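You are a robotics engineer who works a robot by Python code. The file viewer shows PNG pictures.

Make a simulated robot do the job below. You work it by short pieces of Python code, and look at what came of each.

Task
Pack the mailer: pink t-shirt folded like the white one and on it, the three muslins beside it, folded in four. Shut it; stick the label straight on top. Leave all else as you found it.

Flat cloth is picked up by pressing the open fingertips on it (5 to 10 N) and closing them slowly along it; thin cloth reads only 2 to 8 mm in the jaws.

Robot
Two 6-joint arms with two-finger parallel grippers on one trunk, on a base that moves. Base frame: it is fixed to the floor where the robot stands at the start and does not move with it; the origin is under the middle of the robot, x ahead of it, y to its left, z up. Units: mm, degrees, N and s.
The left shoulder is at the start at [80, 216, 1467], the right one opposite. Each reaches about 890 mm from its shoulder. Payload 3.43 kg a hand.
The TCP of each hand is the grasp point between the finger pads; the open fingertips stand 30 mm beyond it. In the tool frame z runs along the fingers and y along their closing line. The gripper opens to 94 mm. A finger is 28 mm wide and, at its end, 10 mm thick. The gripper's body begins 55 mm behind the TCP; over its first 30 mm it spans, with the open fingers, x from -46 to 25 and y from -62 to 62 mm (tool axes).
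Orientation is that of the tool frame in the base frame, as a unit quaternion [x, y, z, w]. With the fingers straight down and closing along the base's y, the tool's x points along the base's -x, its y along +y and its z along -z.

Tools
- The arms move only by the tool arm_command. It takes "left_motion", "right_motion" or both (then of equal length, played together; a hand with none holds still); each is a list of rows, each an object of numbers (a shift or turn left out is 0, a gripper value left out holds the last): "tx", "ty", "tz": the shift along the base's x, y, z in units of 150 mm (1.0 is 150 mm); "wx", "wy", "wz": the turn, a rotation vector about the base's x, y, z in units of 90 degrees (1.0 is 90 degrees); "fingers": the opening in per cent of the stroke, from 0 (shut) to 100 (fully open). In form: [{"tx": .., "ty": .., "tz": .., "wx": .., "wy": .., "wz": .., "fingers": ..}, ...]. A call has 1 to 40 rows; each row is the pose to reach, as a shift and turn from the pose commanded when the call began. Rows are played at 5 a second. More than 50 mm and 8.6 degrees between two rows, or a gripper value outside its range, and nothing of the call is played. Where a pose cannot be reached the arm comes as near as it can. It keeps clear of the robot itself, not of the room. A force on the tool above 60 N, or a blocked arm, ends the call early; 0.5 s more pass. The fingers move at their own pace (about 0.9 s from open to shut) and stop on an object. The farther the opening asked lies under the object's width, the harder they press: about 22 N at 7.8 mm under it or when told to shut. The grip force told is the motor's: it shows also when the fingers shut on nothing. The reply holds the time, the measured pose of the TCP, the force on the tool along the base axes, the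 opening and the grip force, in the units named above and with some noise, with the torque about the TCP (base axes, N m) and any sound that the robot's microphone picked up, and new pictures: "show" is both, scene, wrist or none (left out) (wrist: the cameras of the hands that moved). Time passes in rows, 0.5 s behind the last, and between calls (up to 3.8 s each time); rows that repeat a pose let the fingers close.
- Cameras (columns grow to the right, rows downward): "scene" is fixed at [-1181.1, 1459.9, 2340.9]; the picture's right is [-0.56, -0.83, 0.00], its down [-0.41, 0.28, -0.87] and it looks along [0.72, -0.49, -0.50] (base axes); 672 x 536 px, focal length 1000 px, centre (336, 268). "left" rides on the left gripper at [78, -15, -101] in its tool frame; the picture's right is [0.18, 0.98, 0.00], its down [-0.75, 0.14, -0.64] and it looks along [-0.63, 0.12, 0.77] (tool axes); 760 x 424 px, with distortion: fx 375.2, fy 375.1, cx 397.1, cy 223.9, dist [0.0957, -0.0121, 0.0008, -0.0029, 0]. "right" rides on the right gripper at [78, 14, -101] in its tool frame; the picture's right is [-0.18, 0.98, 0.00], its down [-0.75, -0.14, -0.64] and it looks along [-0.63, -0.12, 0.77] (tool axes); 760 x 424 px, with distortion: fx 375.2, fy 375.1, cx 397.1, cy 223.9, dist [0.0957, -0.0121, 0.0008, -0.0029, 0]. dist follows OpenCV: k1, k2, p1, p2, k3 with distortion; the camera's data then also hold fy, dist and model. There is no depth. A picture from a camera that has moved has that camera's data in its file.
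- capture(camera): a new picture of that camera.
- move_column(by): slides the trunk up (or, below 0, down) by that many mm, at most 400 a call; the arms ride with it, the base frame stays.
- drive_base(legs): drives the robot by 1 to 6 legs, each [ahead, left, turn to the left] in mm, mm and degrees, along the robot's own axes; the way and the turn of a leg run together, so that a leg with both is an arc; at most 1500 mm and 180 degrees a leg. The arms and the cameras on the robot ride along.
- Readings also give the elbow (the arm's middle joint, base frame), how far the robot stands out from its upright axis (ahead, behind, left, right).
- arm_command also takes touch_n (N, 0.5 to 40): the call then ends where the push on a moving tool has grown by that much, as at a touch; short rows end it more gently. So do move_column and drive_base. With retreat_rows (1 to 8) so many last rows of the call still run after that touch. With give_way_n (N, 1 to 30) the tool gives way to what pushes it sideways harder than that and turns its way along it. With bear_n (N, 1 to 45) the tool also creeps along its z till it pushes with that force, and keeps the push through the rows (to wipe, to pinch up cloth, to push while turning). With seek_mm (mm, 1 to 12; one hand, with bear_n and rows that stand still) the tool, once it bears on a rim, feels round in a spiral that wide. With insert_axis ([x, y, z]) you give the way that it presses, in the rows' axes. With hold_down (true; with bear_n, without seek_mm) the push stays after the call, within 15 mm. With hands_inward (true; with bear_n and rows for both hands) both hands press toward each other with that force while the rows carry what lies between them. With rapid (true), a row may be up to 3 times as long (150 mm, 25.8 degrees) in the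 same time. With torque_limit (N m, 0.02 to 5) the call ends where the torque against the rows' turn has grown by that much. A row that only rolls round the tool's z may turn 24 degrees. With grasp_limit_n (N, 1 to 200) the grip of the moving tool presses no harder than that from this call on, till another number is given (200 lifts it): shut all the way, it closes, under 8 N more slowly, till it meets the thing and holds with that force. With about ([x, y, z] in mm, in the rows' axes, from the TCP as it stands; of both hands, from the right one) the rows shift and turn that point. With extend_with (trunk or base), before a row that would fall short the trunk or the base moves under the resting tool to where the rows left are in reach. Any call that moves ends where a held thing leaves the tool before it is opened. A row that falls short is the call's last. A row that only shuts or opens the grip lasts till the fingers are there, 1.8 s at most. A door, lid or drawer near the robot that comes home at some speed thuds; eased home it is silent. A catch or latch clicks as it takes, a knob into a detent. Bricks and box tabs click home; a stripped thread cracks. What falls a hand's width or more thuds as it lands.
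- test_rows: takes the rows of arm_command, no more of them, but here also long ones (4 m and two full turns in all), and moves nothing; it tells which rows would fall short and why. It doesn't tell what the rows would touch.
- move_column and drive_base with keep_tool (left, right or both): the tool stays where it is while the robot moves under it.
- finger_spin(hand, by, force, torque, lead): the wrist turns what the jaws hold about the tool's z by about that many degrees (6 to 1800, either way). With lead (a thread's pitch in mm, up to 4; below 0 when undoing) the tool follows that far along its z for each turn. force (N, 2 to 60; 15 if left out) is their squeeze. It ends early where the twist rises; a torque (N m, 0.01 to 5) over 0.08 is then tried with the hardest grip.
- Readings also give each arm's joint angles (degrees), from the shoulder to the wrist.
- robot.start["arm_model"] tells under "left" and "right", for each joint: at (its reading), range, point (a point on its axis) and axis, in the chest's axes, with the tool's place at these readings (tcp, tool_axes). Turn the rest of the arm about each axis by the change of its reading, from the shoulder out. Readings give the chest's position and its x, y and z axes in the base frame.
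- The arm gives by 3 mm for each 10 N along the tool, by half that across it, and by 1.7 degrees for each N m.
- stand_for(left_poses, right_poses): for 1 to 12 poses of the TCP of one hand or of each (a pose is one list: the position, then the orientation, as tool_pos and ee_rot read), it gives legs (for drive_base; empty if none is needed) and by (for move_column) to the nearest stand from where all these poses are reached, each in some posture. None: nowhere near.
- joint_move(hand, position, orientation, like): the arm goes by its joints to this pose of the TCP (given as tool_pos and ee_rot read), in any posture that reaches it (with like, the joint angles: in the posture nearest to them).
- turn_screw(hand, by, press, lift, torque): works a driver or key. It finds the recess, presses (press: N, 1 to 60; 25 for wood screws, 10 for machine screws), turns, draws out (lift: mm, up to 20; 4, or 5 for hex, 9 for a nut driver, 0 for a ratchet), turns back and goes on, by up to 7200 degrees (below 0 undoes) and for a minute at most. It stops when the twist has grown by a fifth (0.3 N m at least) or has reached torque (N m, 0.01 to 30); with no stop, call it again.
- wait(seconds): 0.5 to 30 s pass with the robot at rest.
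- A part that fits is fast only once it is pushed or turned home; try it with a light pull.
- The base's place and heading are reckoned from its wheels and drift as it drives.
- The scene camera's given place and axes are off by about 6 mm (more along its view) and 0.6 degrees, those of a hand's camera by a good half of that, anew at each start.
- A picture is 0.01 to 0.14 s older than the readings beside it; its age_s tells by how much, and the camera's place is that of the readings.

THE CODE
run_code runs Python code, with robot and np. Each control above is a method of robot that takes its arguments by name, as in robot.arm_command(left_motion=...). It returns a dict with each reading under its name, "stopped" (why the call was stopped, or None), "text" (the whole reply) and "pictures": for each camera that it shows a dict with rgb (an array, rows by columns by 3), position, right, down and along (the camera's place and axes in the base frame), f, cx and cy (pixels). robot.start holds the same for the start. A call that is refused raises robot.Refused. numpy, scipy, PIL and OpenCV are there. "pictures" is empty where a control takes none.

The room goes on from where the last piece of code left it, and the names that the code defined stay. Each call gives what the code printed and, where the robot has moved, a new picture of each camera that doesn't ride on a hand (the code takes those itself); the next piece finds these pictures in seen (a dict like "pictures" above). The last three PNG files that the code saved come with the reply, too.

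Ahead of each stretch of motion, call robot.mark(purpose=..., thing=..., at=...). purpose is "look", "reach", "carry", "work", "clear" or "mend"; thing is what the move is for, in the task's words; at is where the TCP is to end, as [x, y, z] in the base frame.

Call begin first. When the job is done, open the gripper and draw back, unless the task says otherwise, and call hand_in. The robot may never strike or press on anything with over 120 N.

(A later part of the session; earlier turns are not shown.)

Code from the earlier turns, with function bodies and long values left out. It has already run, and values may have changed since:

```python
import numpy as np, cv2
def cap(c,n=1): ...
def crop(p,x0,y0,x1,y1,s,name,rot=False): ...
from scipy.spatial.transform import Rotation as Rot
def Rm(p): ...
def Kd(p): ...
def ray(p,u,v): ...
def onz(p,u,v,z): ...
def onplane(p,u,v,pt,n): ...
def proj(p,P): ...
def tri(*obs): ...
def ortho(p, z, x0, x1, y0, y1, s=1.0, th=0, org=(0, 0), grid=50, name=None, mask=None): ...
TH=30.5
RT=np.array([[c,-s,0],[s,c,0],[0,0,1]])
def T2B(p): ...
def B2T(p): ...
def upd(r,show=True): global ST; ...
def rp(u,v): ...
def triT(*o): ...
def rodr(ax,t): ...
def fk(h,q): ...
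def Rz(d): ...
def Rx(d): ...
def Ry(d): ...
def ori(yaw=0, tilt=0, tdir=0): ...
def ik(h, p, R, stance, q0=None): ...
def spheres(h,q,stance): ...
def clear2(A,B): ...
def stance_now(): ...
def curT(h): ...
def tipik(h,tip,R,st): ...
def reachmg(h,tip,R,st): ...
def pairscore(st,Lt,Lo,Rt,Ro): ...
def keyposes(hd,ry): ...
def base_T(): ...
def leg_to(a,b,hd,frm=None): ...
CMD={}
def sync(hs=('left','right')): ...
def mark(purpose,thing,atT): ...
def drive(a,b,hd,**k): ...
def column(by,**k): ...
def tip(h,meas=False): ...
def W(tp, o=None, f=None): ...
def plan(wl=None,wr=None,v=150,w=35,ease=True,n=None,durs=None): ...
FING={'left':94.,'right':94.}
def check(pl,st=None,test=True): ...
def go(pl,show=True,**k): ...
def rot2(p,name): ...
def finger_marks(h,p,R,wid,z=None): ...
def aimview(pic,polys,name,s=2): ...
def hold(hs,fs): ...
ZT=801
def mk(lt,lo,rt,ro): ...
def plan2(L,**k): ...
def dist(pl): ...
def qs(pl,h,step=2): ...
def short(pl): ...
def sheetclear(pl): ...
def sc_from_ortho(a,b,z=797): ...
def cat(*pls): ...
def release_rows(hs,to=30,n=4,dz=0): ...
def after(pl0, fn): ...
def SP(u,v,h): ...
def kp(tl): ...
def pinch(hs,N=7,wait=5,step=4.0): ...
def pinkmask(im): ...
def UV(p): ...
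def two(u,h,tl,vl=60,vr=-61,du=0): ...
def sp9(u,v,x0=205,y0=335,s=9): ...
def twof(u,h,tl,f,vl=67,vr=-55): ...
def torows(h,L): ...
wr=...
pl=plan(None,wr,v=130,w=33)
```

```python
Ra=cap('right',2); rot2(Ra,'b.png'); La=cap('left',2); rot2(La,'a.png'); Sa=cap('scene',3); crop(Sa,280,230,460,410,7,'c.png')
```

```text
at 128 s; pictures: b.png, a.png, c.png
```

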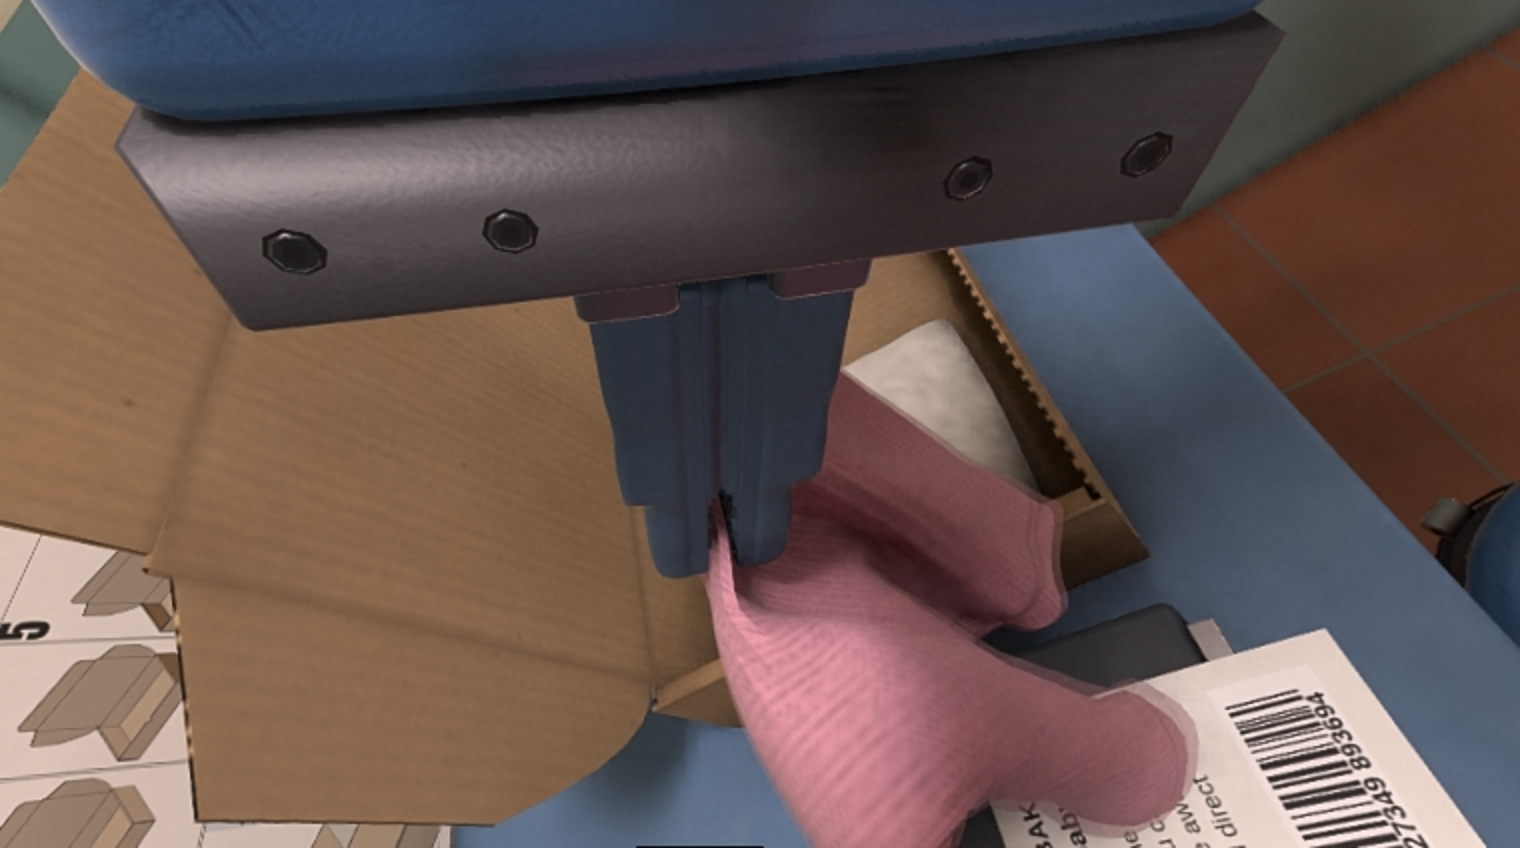

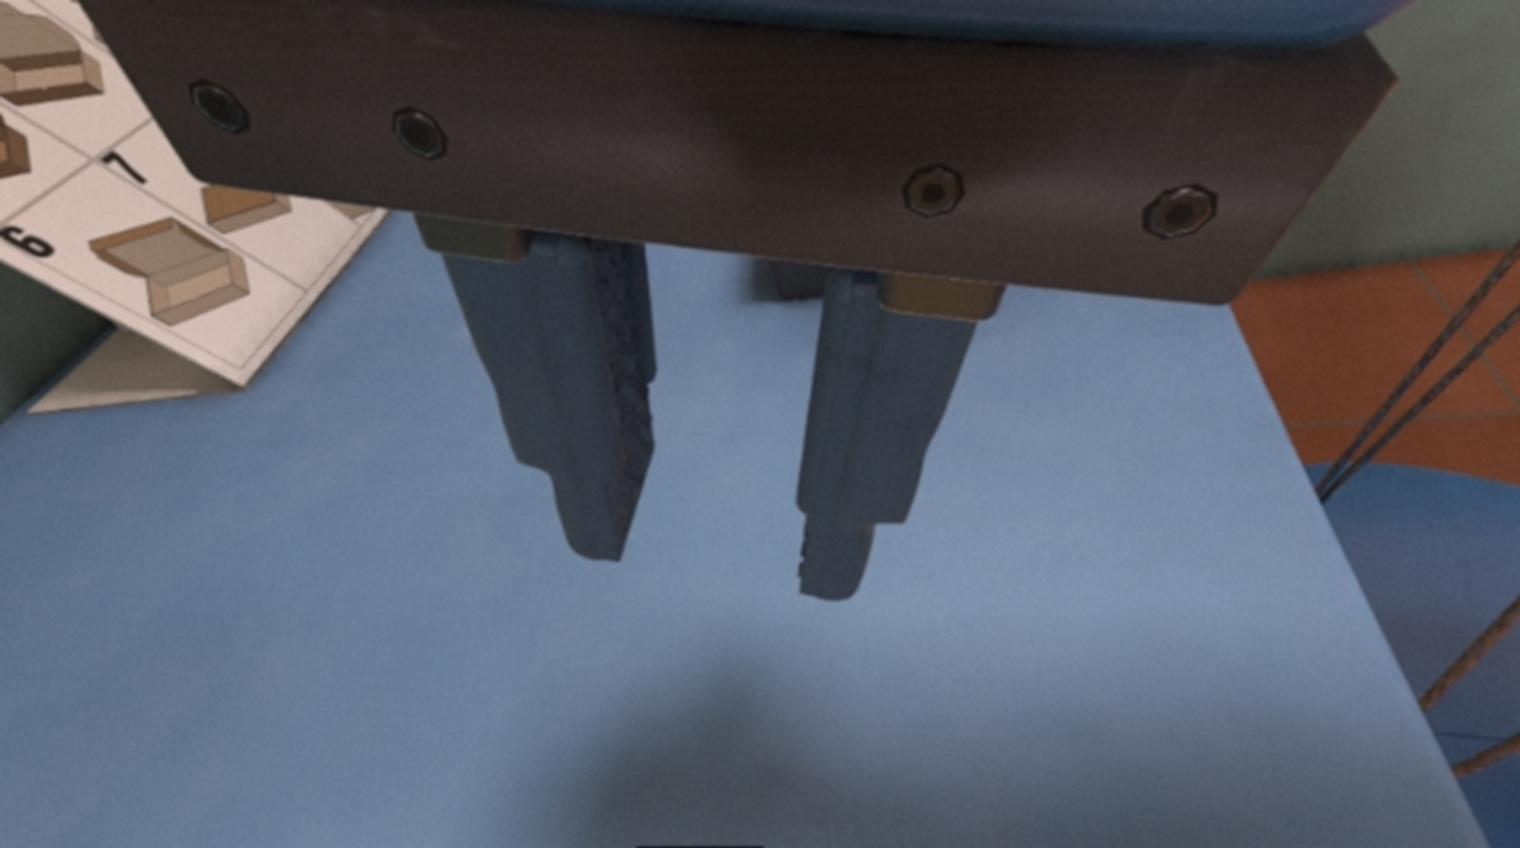

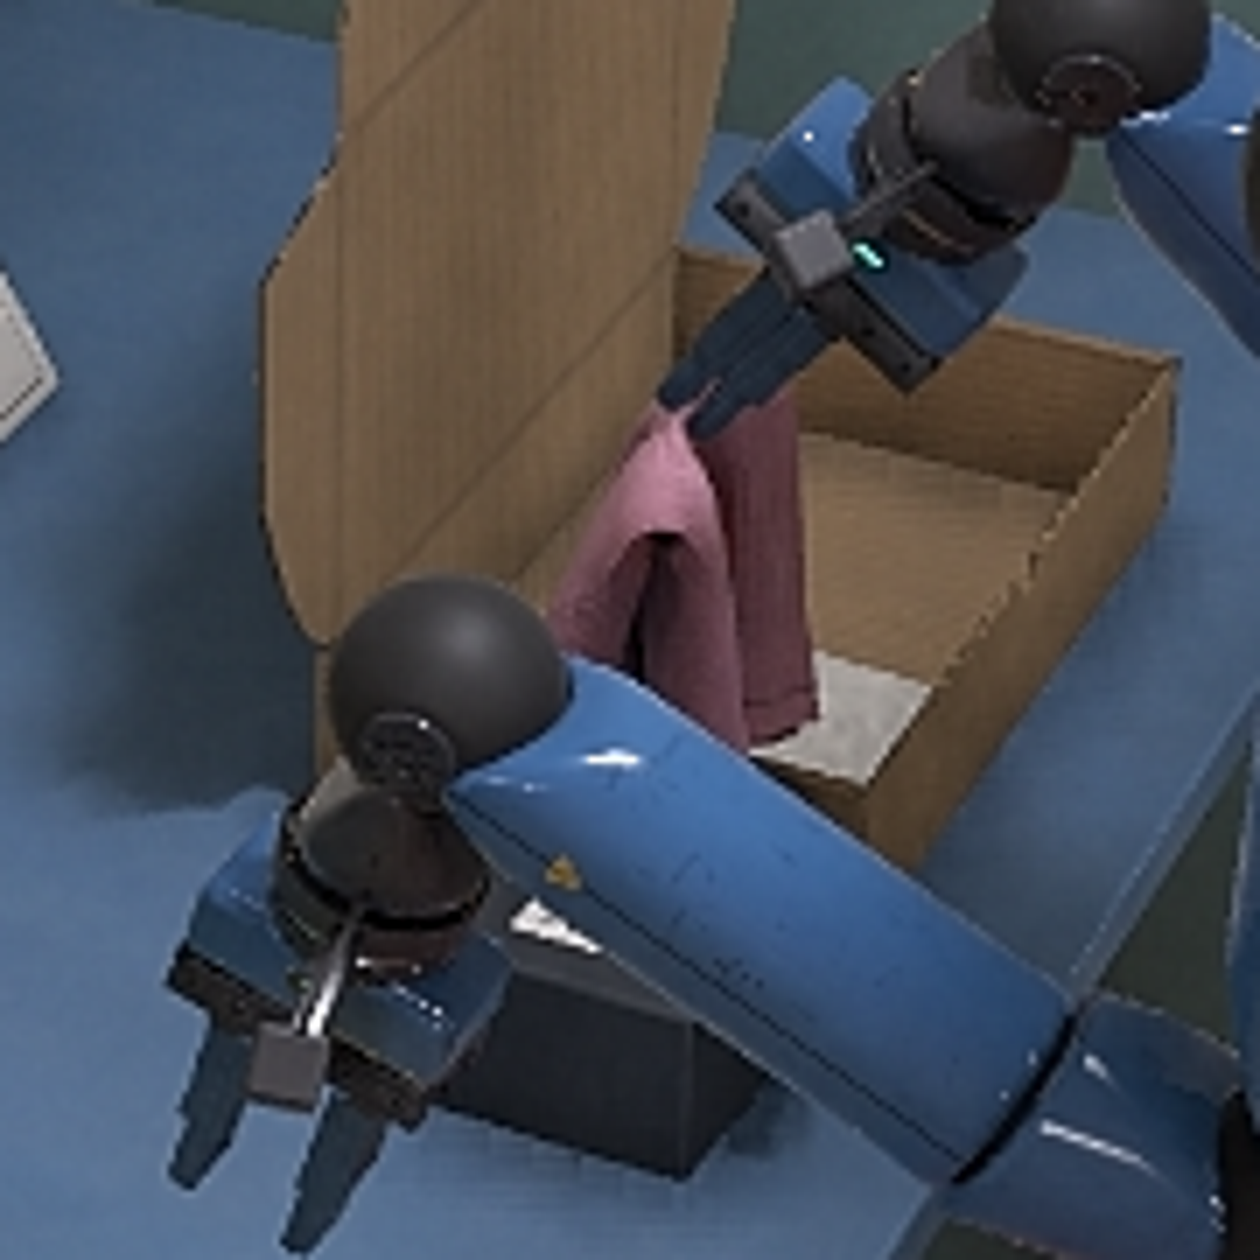

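```python
def s7(u,v): return (280+u/7-.5,230+v/7-.5)
t=tip('right',True); print('tip',t, 'scene px',proj(Sa,T2B(t)),s7(678,422))
X,e=triT((Ra,*rp(1060,512)),(Sa,*s7(818,716))); print('hem R',X,e,X-t)
X,e=triT((Ra,*rp(1062,615)),(Sa,*s7(775,742))); print('hem R2',X,e,X-t)
X,e=triT((Ra,*rp(840,370)),(Sa,*s7(795,400))); print('fold R',X,e,X-t)
print('box FL top',B2T(onz(Ra,*rp(1100,490),868)),B2T(onz(Ra,*rp(1089,484),868)),'FL bot',B2T(onz(Ra,*rp(1150,556),801)))
print('box BL top',B2T(onz(Ra,*rp(653,706),868)), 'lid corner',triT((Ra,*rp(150,555)),(Sa,*s7(338,133))))
print('white near right',B2T(onz(Ra,*rp(945,320),815)))
# scene camera offset: where the known box corners fall
for nm,uv,z in[('FLtop',(868,790),868),('FRtop',(1178,357),868),('BRtop',(678,246),868),('BLtop',(315,648),868)]: print(nm,B2T(onz(Sa,*s7(*uv),z-4)))
```

```text
tip [ 542.3 -135.4 1054.3] scene px [[379.5 283.4]] (376.3571428571429, 289.7857142857143)
hem R [ 506.6 -175.2  895.2] [1.1, 1.1] [ -35.7  -39.8 -159.1]
hem R2 [ 516.2 -143.1  900.7] [4.0, 4.0] [ -26.1   -7.7 -153.6]
fold R [ 517.9 -167.6 1033.5] [0.3, 0.3] [-24.5 -32.3 -20.8]
box FL top [ 492.5 -189.1  868. ] [ 494.7 -193.   868. ] FL bot [ 493.3 -183.2  801. ]
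box BL top [ 721.3 -185.   868. ] lid corner (array([ 711.9, -192. , 1090.2]), [3.8, 3.8])
white near right [ 519.2 -341.6  815. ]
FLtop [ 488.7 -180.2  864. ]
FRtop [ 491.3 -529.4  864. ]
BRtop [ 714.5 -526.1  864. ]
BLtop [ 717.9 -179.5  864. ]
at 128 s; pictures: none, as the robot has not moved
```

```python
wr=[W([620,-20,ZT+240],(-90,38,0)),W([770,45,ZT+205],(-90,40,0)),W([868,48,ZT+172],(-90,42,0)),W([850,48,ZT+153],(-90,42,0)),W([780,48,ZT+112],(-90,43,0)),W([700,48,ZT+55],(-90,45,0)),W([655,48,ZT+24],(-90,45,0)),W([642,48,ZT+18],(-90,45,0))]
pl=plan(None,wr,durs=[.9,.95,.75,.4,.7,.9,.6,.25]); check(pl)
if 'every row' in short(pl):
    mark('mend','pink t-shirt',pl['right'][-1][0])
    r=go(pl)
    Ra=cap('right',2); rot2(Ra,'b.png'); La=cap('left',2); rot2(La,'a.png'); Sa=cap('scene',3); crop(Sa,215,300,375,440,8,'c.png')
```

```text
right N 29 min margin 5 at 0 max step 37.9 0.5
min arm clearance 30 at 27
every row is in reach
t 133.9 stopped None base [111.5, 27.2, 30.3] chest [114.2, 24.5, 1385.7]
  left T [544.7 204.8 956. ] F [0.6 0.7 0.6] w 32.5 gf 0.0 q [6.7, -5.6, 0.0, 126.3, 4.0, -103.4, -96.4]
  right T [622.8  48.7 839.9] F [0.5 2.4 0.8] w 3.8 gf 21.8 q [-46.3, 10.3, 0.0, 77.4, -36.1, -58.9, 147.0]
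  >> ["right joints allow a turn about the tool's z of: [20.0, -320.0]"]
at 134 s; pictures: scene, b.png, a.png, c.png
```

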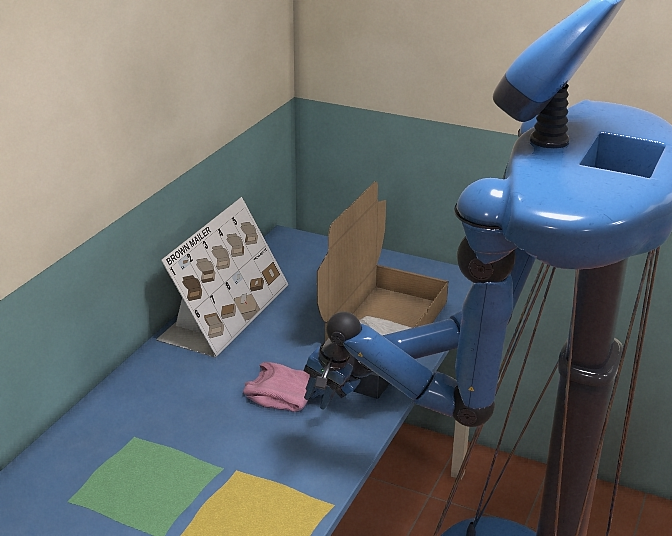

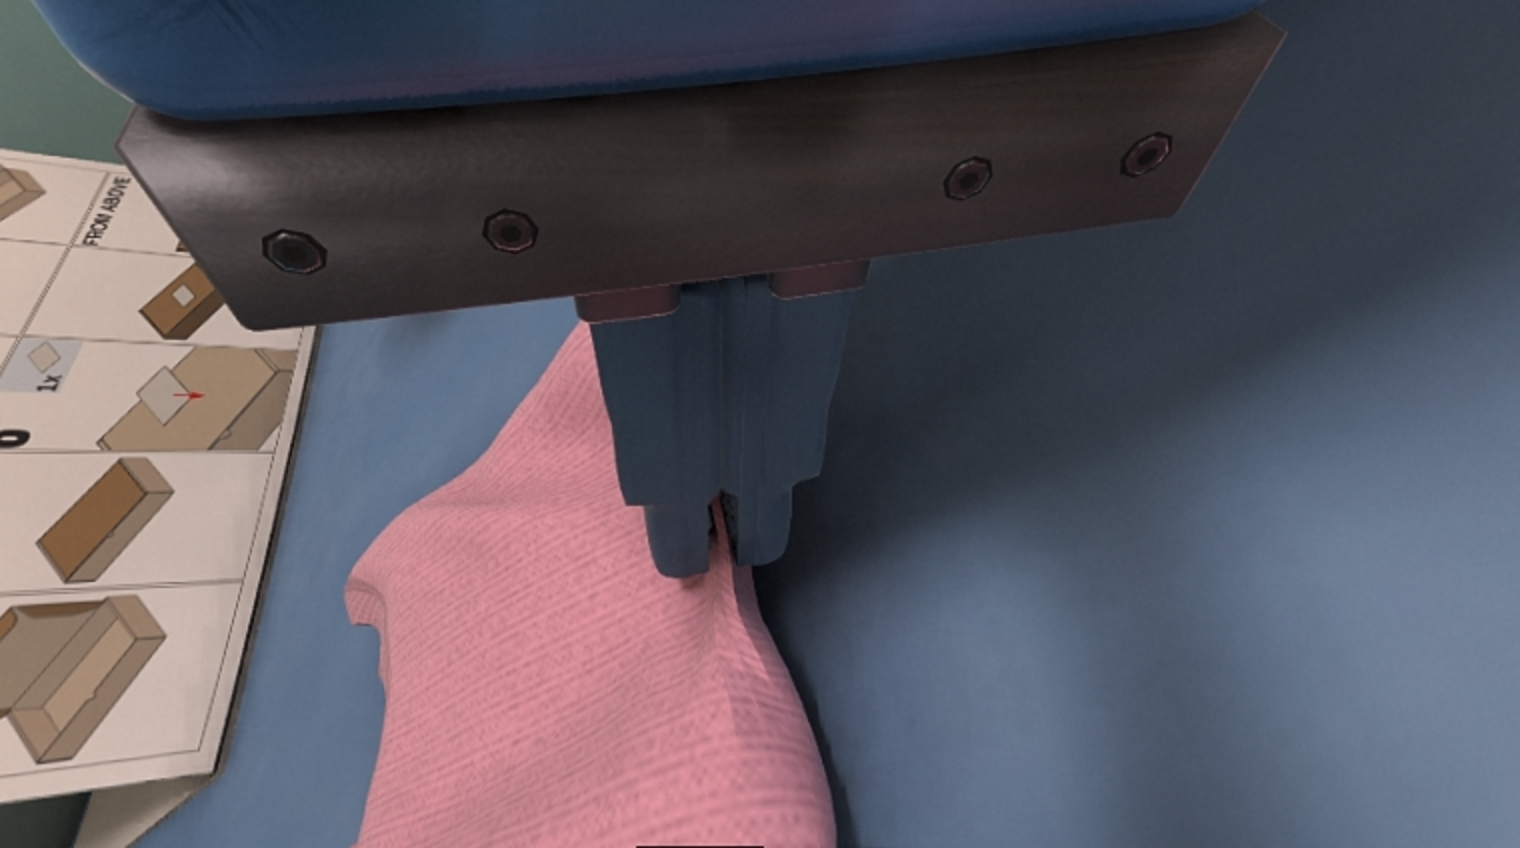

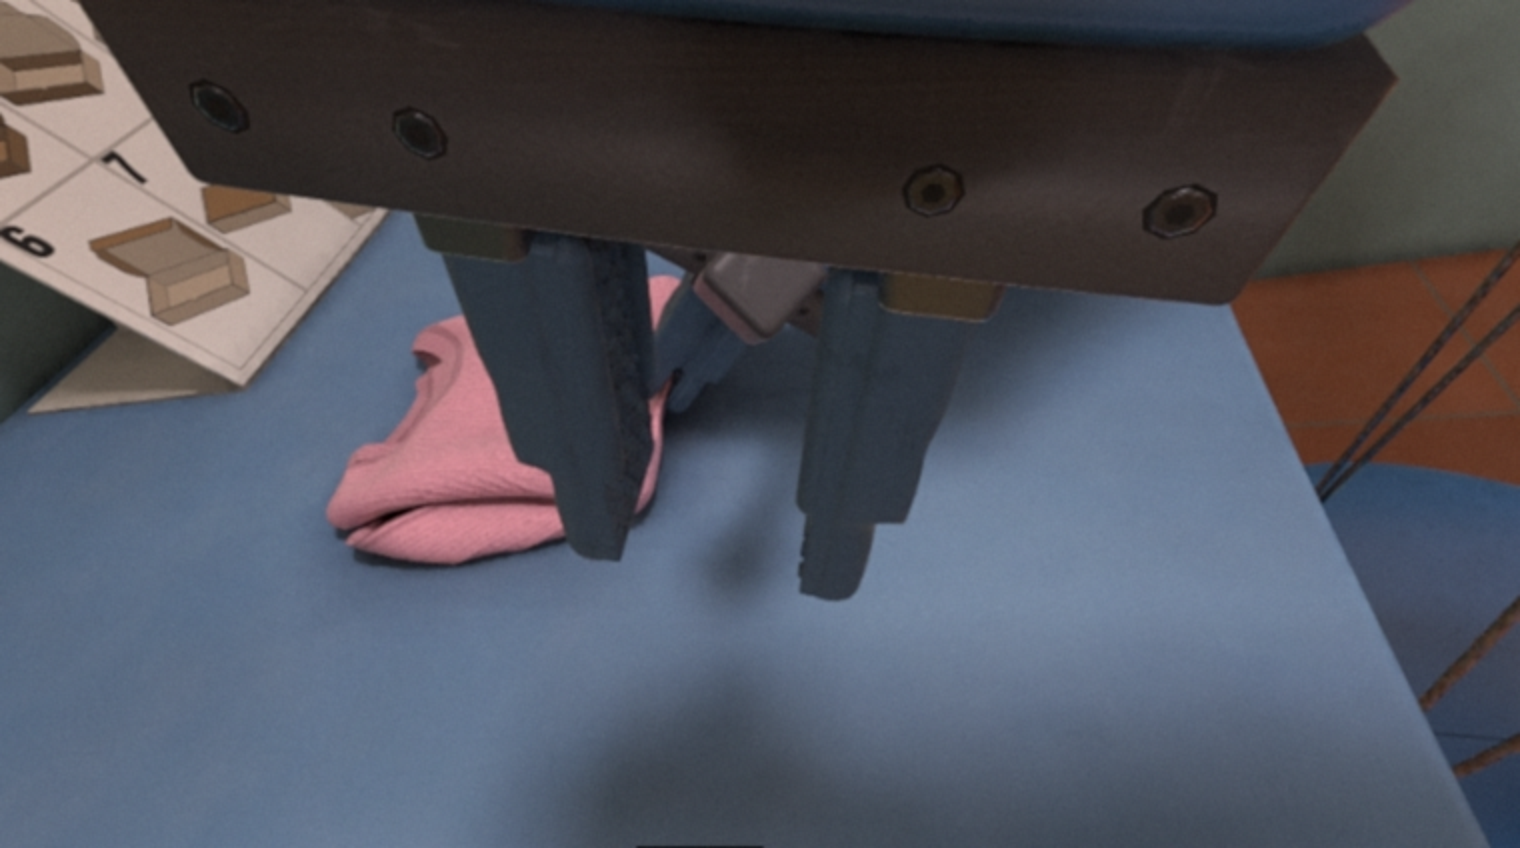

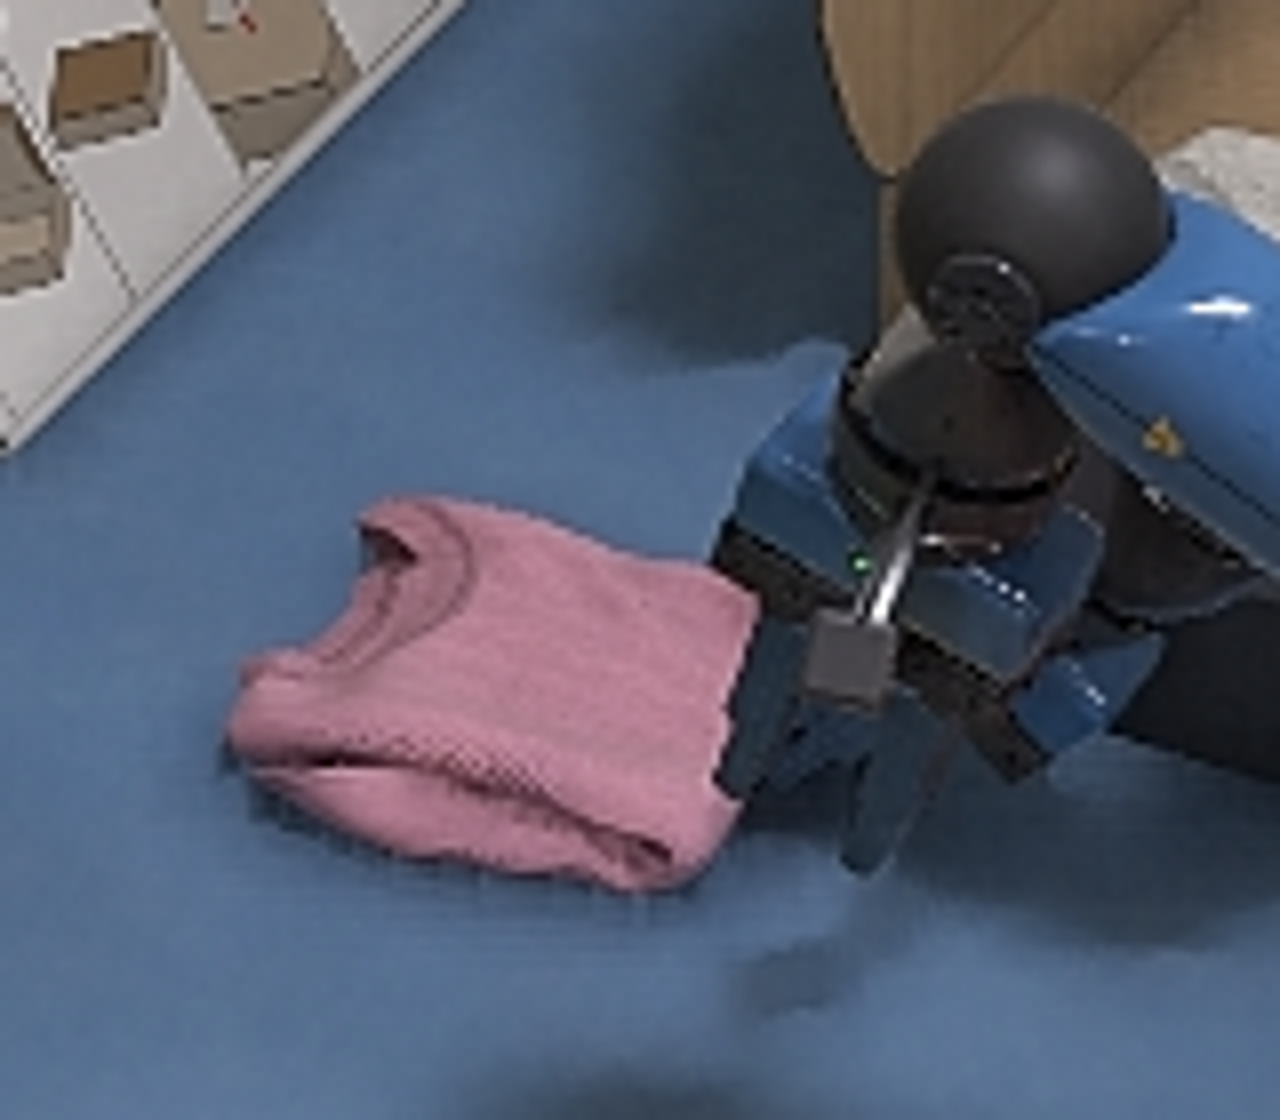

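```python
wr=[W([641,48,ZT+19],None,14),W([634,48,ZT+20],(-90,44,0),26),W([612,48,ZT+28],(-90,40,0),30),W([606,44,ZT+70],(-65,26,0),34),W([615,20,ZT+88],(10,14,0),34),W([632,-6,ZT+82],(90,9,0),34)]
pl=plan(None,wr,durs=[.35,.35,.45,.9,2.1,2.2]); check(pl)
if 'every row' in short(pl):
    mark('reach','pink t-shirt',[645,-8,835])
    r=go(pl)
    Ra=cap('right',2); rot2(Ra,'b.png'); La=cap('left',2); rot2(La,'a.png'); Sa=cap('scene',3); crop(Sa,215,300,375,440,8,'c.png')
```

```text
right N 34 min margin 16 at 29 max step 12.4 7.1
min arm clearance 24 at 10
every row is in reach
t 141.7 stopped None base [111.5, 27.2, 30.3] chest [114.3, 24.5, 1385.7]
  left T [544.7 204.8 956. ] F [0.7 0.8 0.6] w 32.5 gf 0.1 q [6.7, -5.6, 0.0, 126.3, 4.0, -103.4, -96.4]
  right T [629.2  -4.9 911.6] F [-0.4  0.   0.6] w 33.2 gf 0.1 q [-31.4, 20.4, 0.0, 86.2, -4.5, -98.7, -59.9]
  >> ["right joints allow a turn about the tool's z of: [230.0, -110.0]"]
at 142 s; pictures: scene, b.png, a.png, c.png
```

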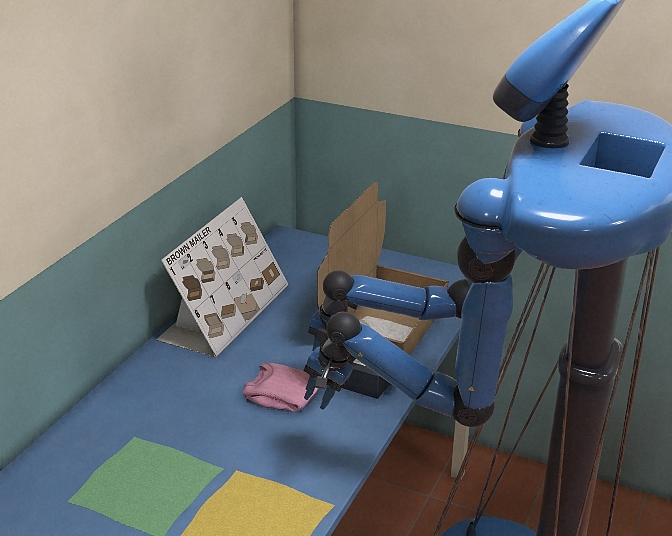

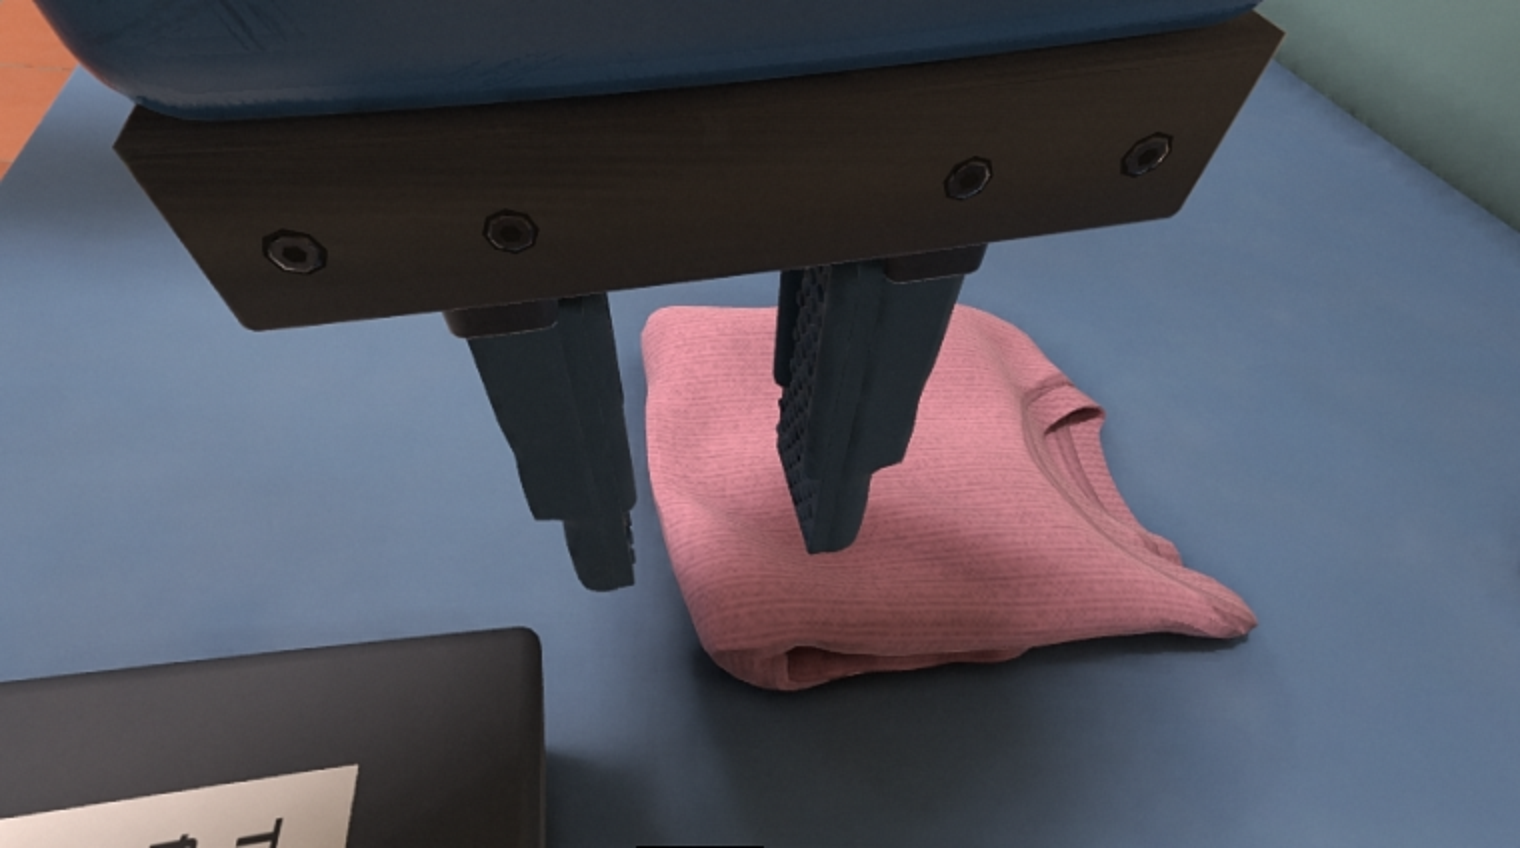

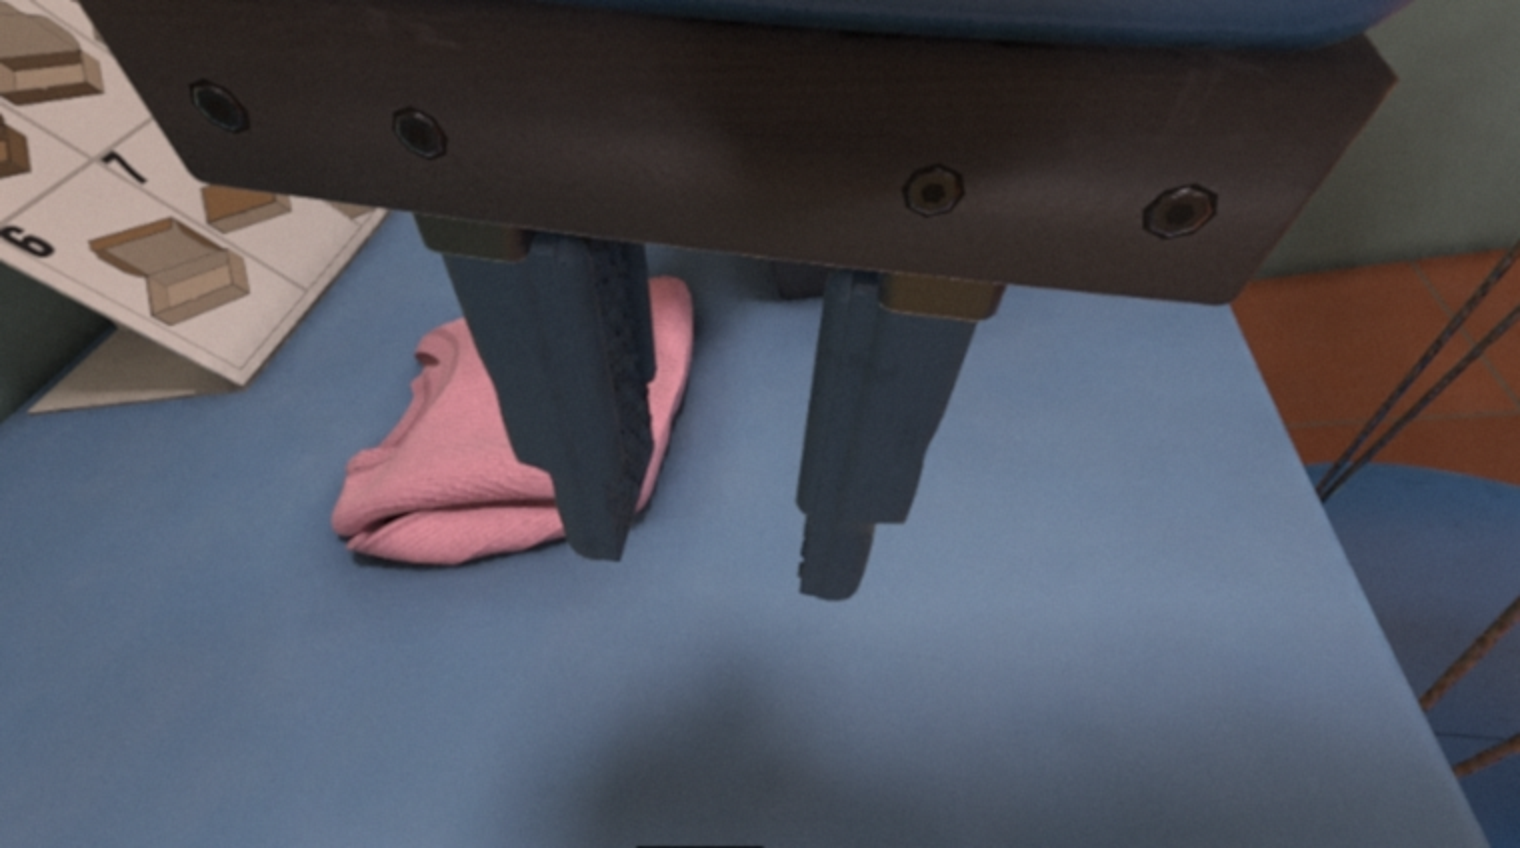

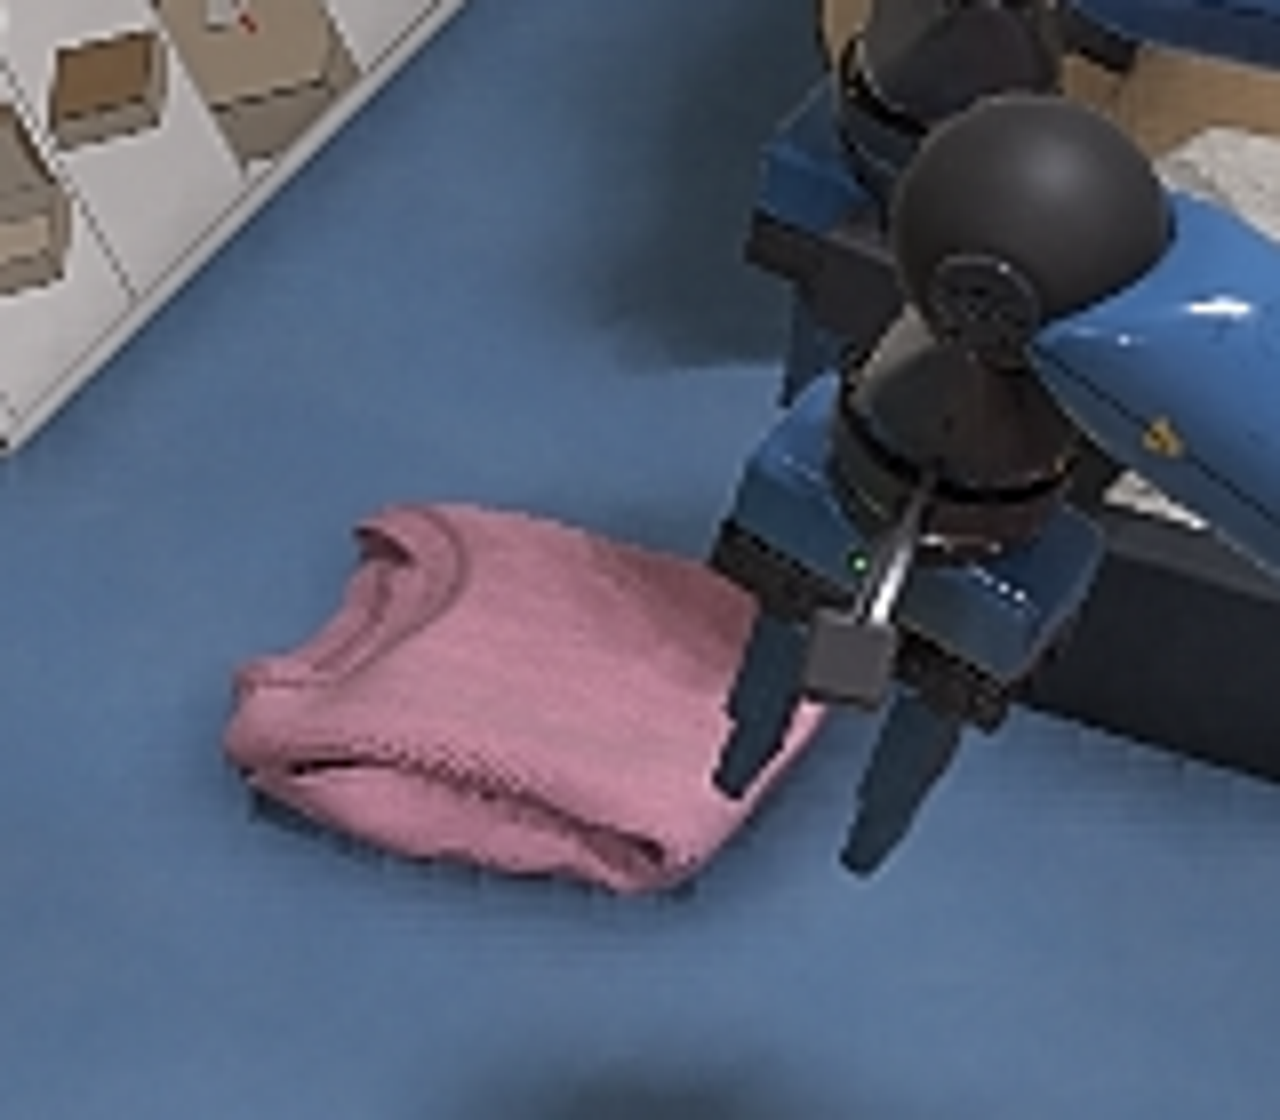

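```python
for nm,p,uv,z in[('fold R',Ra,(702,650),813),('fold Rlow',Ra,(780,689),803),('fold Rtop',Ra,(790,645),826),('fold mid',Ra,(655,490),813),('fold L',Ra,(641,340),813),('fold Ltop',Ra,(670,306),826),('neck R',Ra,(1256,625),808),('neck L',Ra,(1104,412),815),('disp corner',Ra,(540,630),866),('L: fold L',La,(650,505),813),('L: fold R',La,(692,295),813),('L: left edge',La,(560,540),803)]:
    print(nm,B2T(onz(p,*rp(*uv),z)))
ortho(Ra,815,580,860,-80,200,4,th=TH,name='c.png',grid=25)
```

```text
fold R [638.7  -2.9 813. ]
fold Rlow [660.6 -12.1 803. ]
fold Rtop [659.   -9.5 826. ]
fold mid [632.3  49.4 813. ]
fold L [635.2 116.5 813. ]
fold Ltop [645.3 120.6 826. ]
neck R [813.4  -9.9 808. ]
neck L [804.5  71.1 815. ]
disp corner [597.5 -16.8 866. ]
L: fold L [637.3 117.7 813. ]
L: fold R [647.2 -20.1 813. ]
L: left edge [681.7 127.  803. ]
at 142 s; pictures: c.png
```

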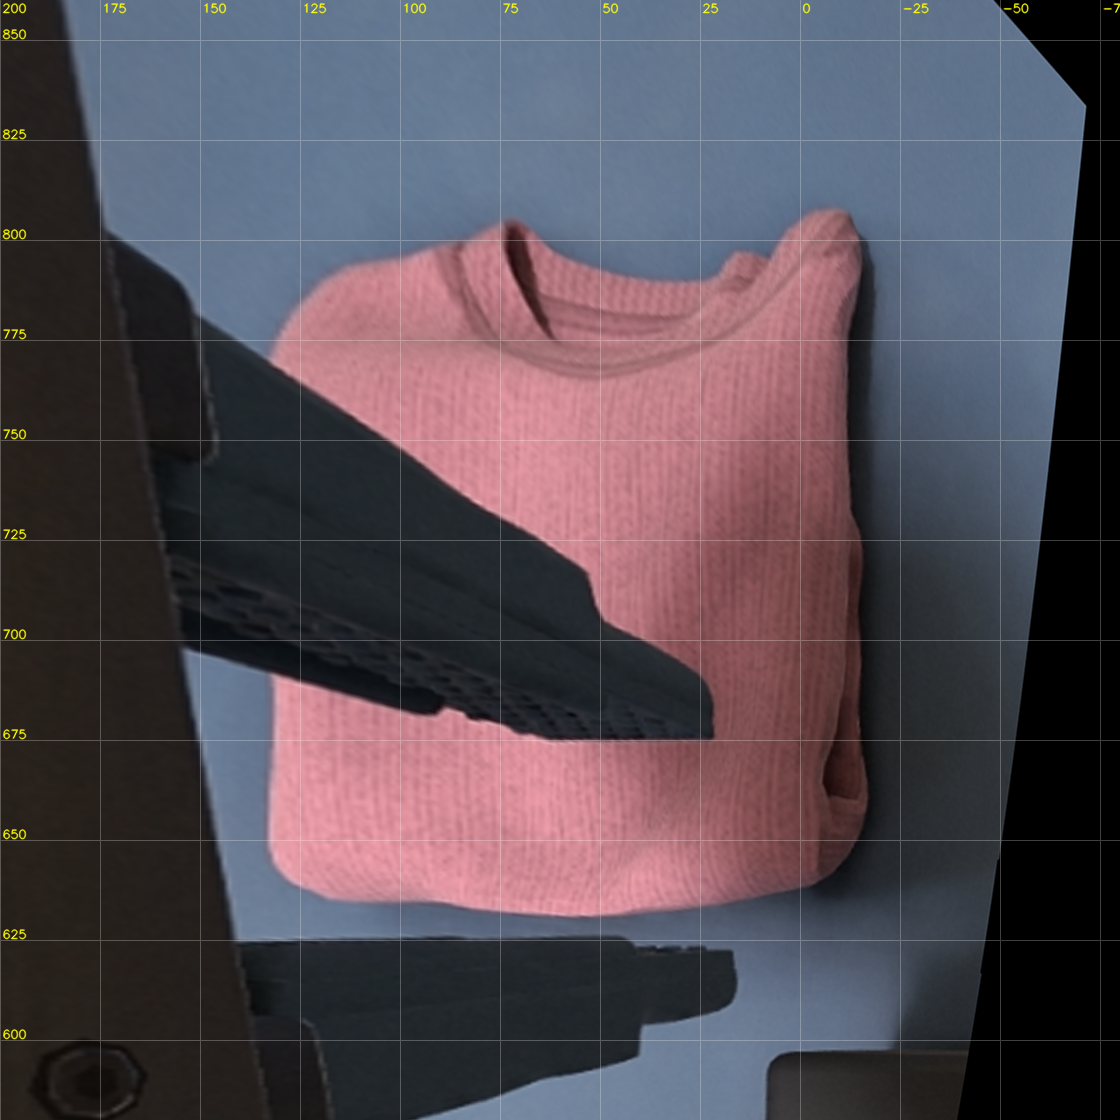

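```python
pl=plan2([(W([625,140,ZT+75],(-89,11,0),34),W([638,-5,ZT+62],(90,8,0),34)),
          (W([644,117,ZT+40],(-90,8,0),34),W([644,-4,ZT+40],(90,8,0),34)),
          (W([648,117,ZT+9],(-90,8,0),34),W([649,-4,ZT+9],(90,8,0),34))],durs=[.9,.5,.5])
check(pl)
if 'every row' in short(pl):
    mark('reach','pink t-shirt',[645,117,838])
    go(pl,show=False)
    r=pinch(['left','right'],N=7,wait=4)
    Ra=cap('right',2); rot2(Ra,'b.png'); La=cap('left',2); rot2(La,'a.png')
```

```text
left N 12 min margin 12 at 0 max step 23.5 1.4
right N 12 min margin 16 at 0 max step 10.8 0.2
min arm clearance 20 at 8
every row is in reach
  >> ["left joints allow a turn about the tool's z of: [90.0, -250.0]", "right joints allow a turn about the tool's z of: [230.0, -110.0]"]
t 147.7 stopped None base [111.4, 27.2, 30.4] chest [113.0, 23.3, 1385.7]
  left T [647.6 117.8 837.3] F [ 1.4 -0.9  8.6] w 8.0 gf 16.0 q [-7.7, 12.0, 0.0, 84.7, -0.6, -88.4, -82.1]
  right T [648.5  -2.5 837.3] F [ 1.  -0.2  7.3] w 7.7 gf 13.9 q [-30.4, 23.4, 0.0, 68.2, -4.1, -84.1, -59.7]
  >> ["left joints allow a turn about the tool's z of: [90.0, -250.0]", "right joints allow a turn about the tool's z of: [230.0, -110.0]"]
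at 148 s; pictures: scene, b.png, a.png
```

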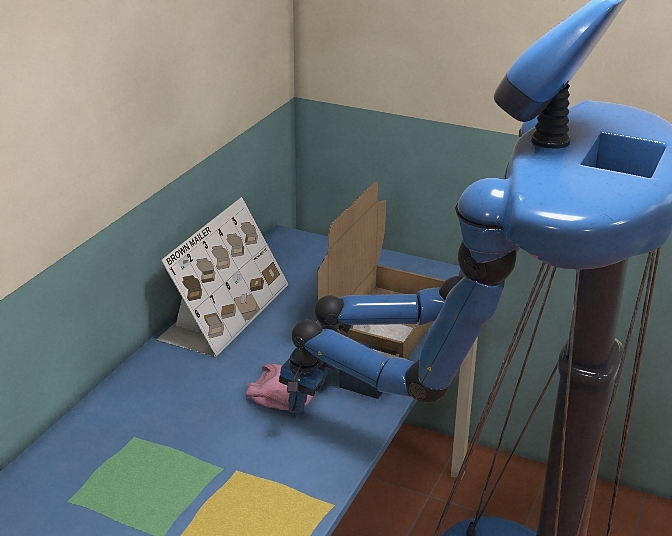

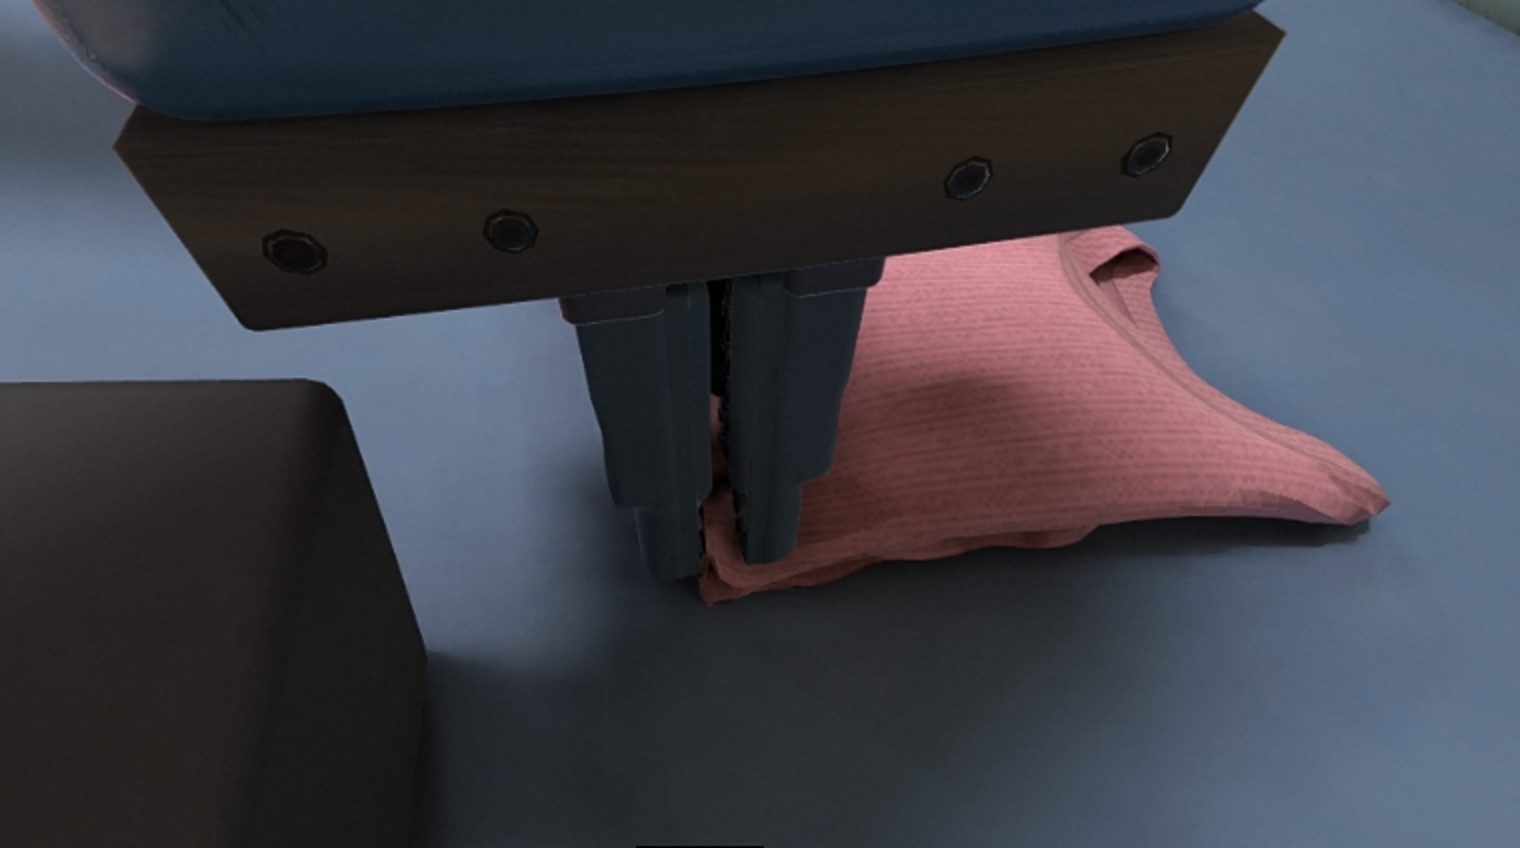

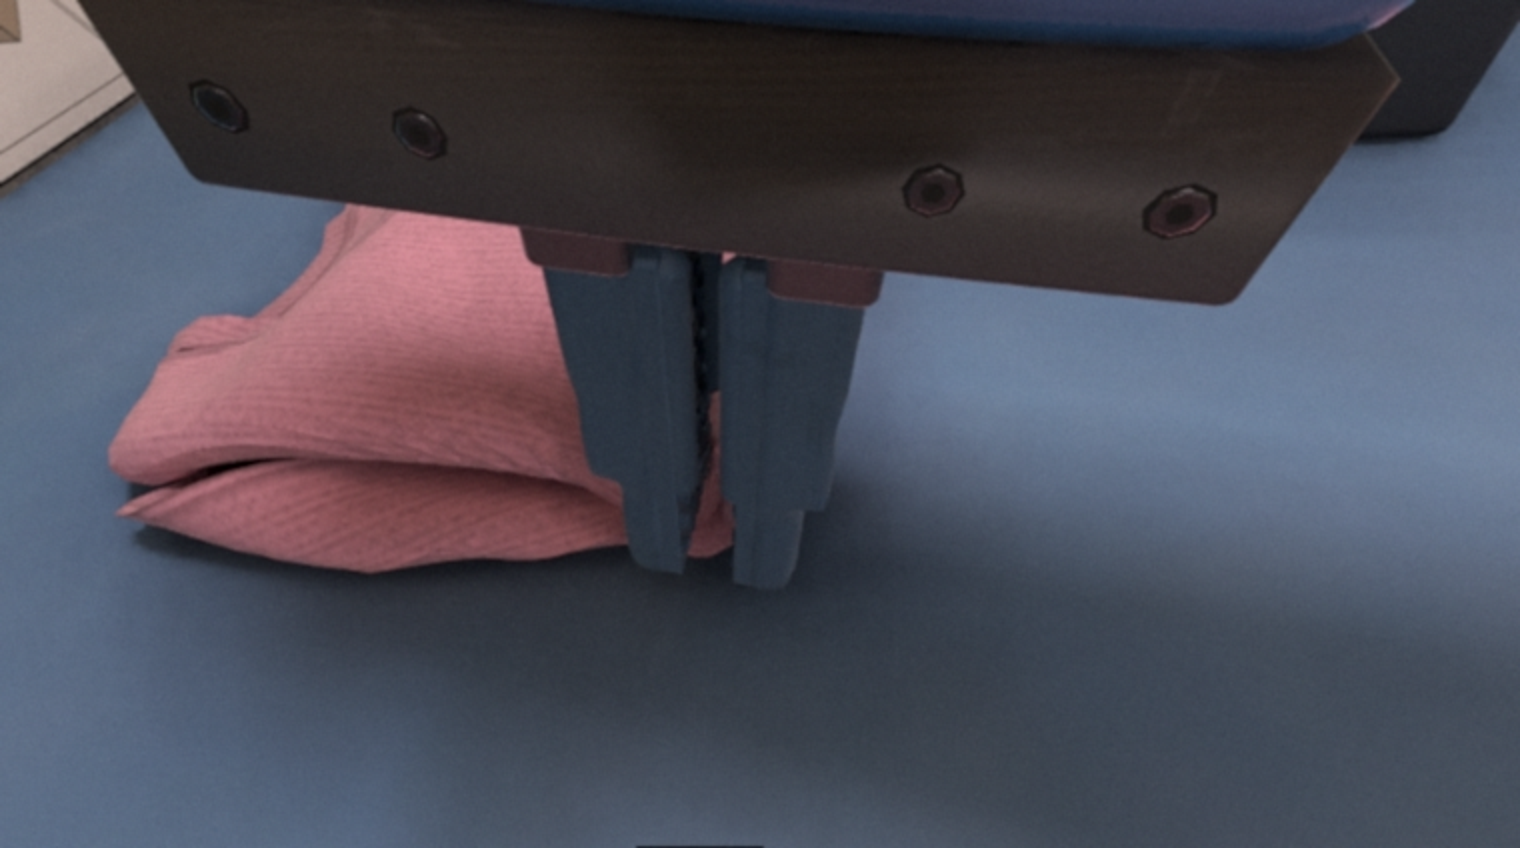

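```python
def torows(h,L):
    p0,R0=CMD[h]; rows=[]; chg=any(abs(f-FING[h])>.01 for _,_,f in L); prev=np.zeros(3)
    for p,R,f in L:
        d=RT@(p-p0)/150; rv=Rot.from_matrix(R@R0.T).as_rotvec(); n=np.linalg.norm(rv)
        if n>1e-6:
            alt=rv*(1-2*np.pi/n)
            if np.linalg.norm(alt-prev)<np.linalg.norm(rv-prev): rv=alt
        prev=rv; w=RT@rv*180/np.pi/90
        row=dict(tx=d[0],ty=d[1],tz=d[2],wx=w[0],wy=w[1],wz=w[2])
        if chg: row['fingers']=min(100,max(0,f/94*100))
        rows.append({k:round(float(x),5) for k,x in row.items()})
    return rows
def pair(a,b,h,tl,sp=126,f=None,ax=0):
    d=Rz(ax)@np.array([0,sp/2,0]); c=np.array([a,b,ZT+h]); td=ax if tl>=0 else ax+180
    return W(c+d,(ax-90,abs(tl),td),f),W(c-d,(ax+90,abs(tl),td),f)
L=[pair(662,57,42,9,122),pair(690,57,120,18,125),pair(695,50,205,30),pair(660,-20,252,38),pair(635,-150,255,40),pair(635,-273,245,40)]
pl=plan2(L,v=130,w=30); check(pl)
```

```text
left N 23 min margin 15 at 9 max step 30.0 3.6
right N 23 min margin 12 at 17 max step 30.0 3.6
min arm clearance 21 at 1
every row is in reach
at 148 s; pictures: scene
```

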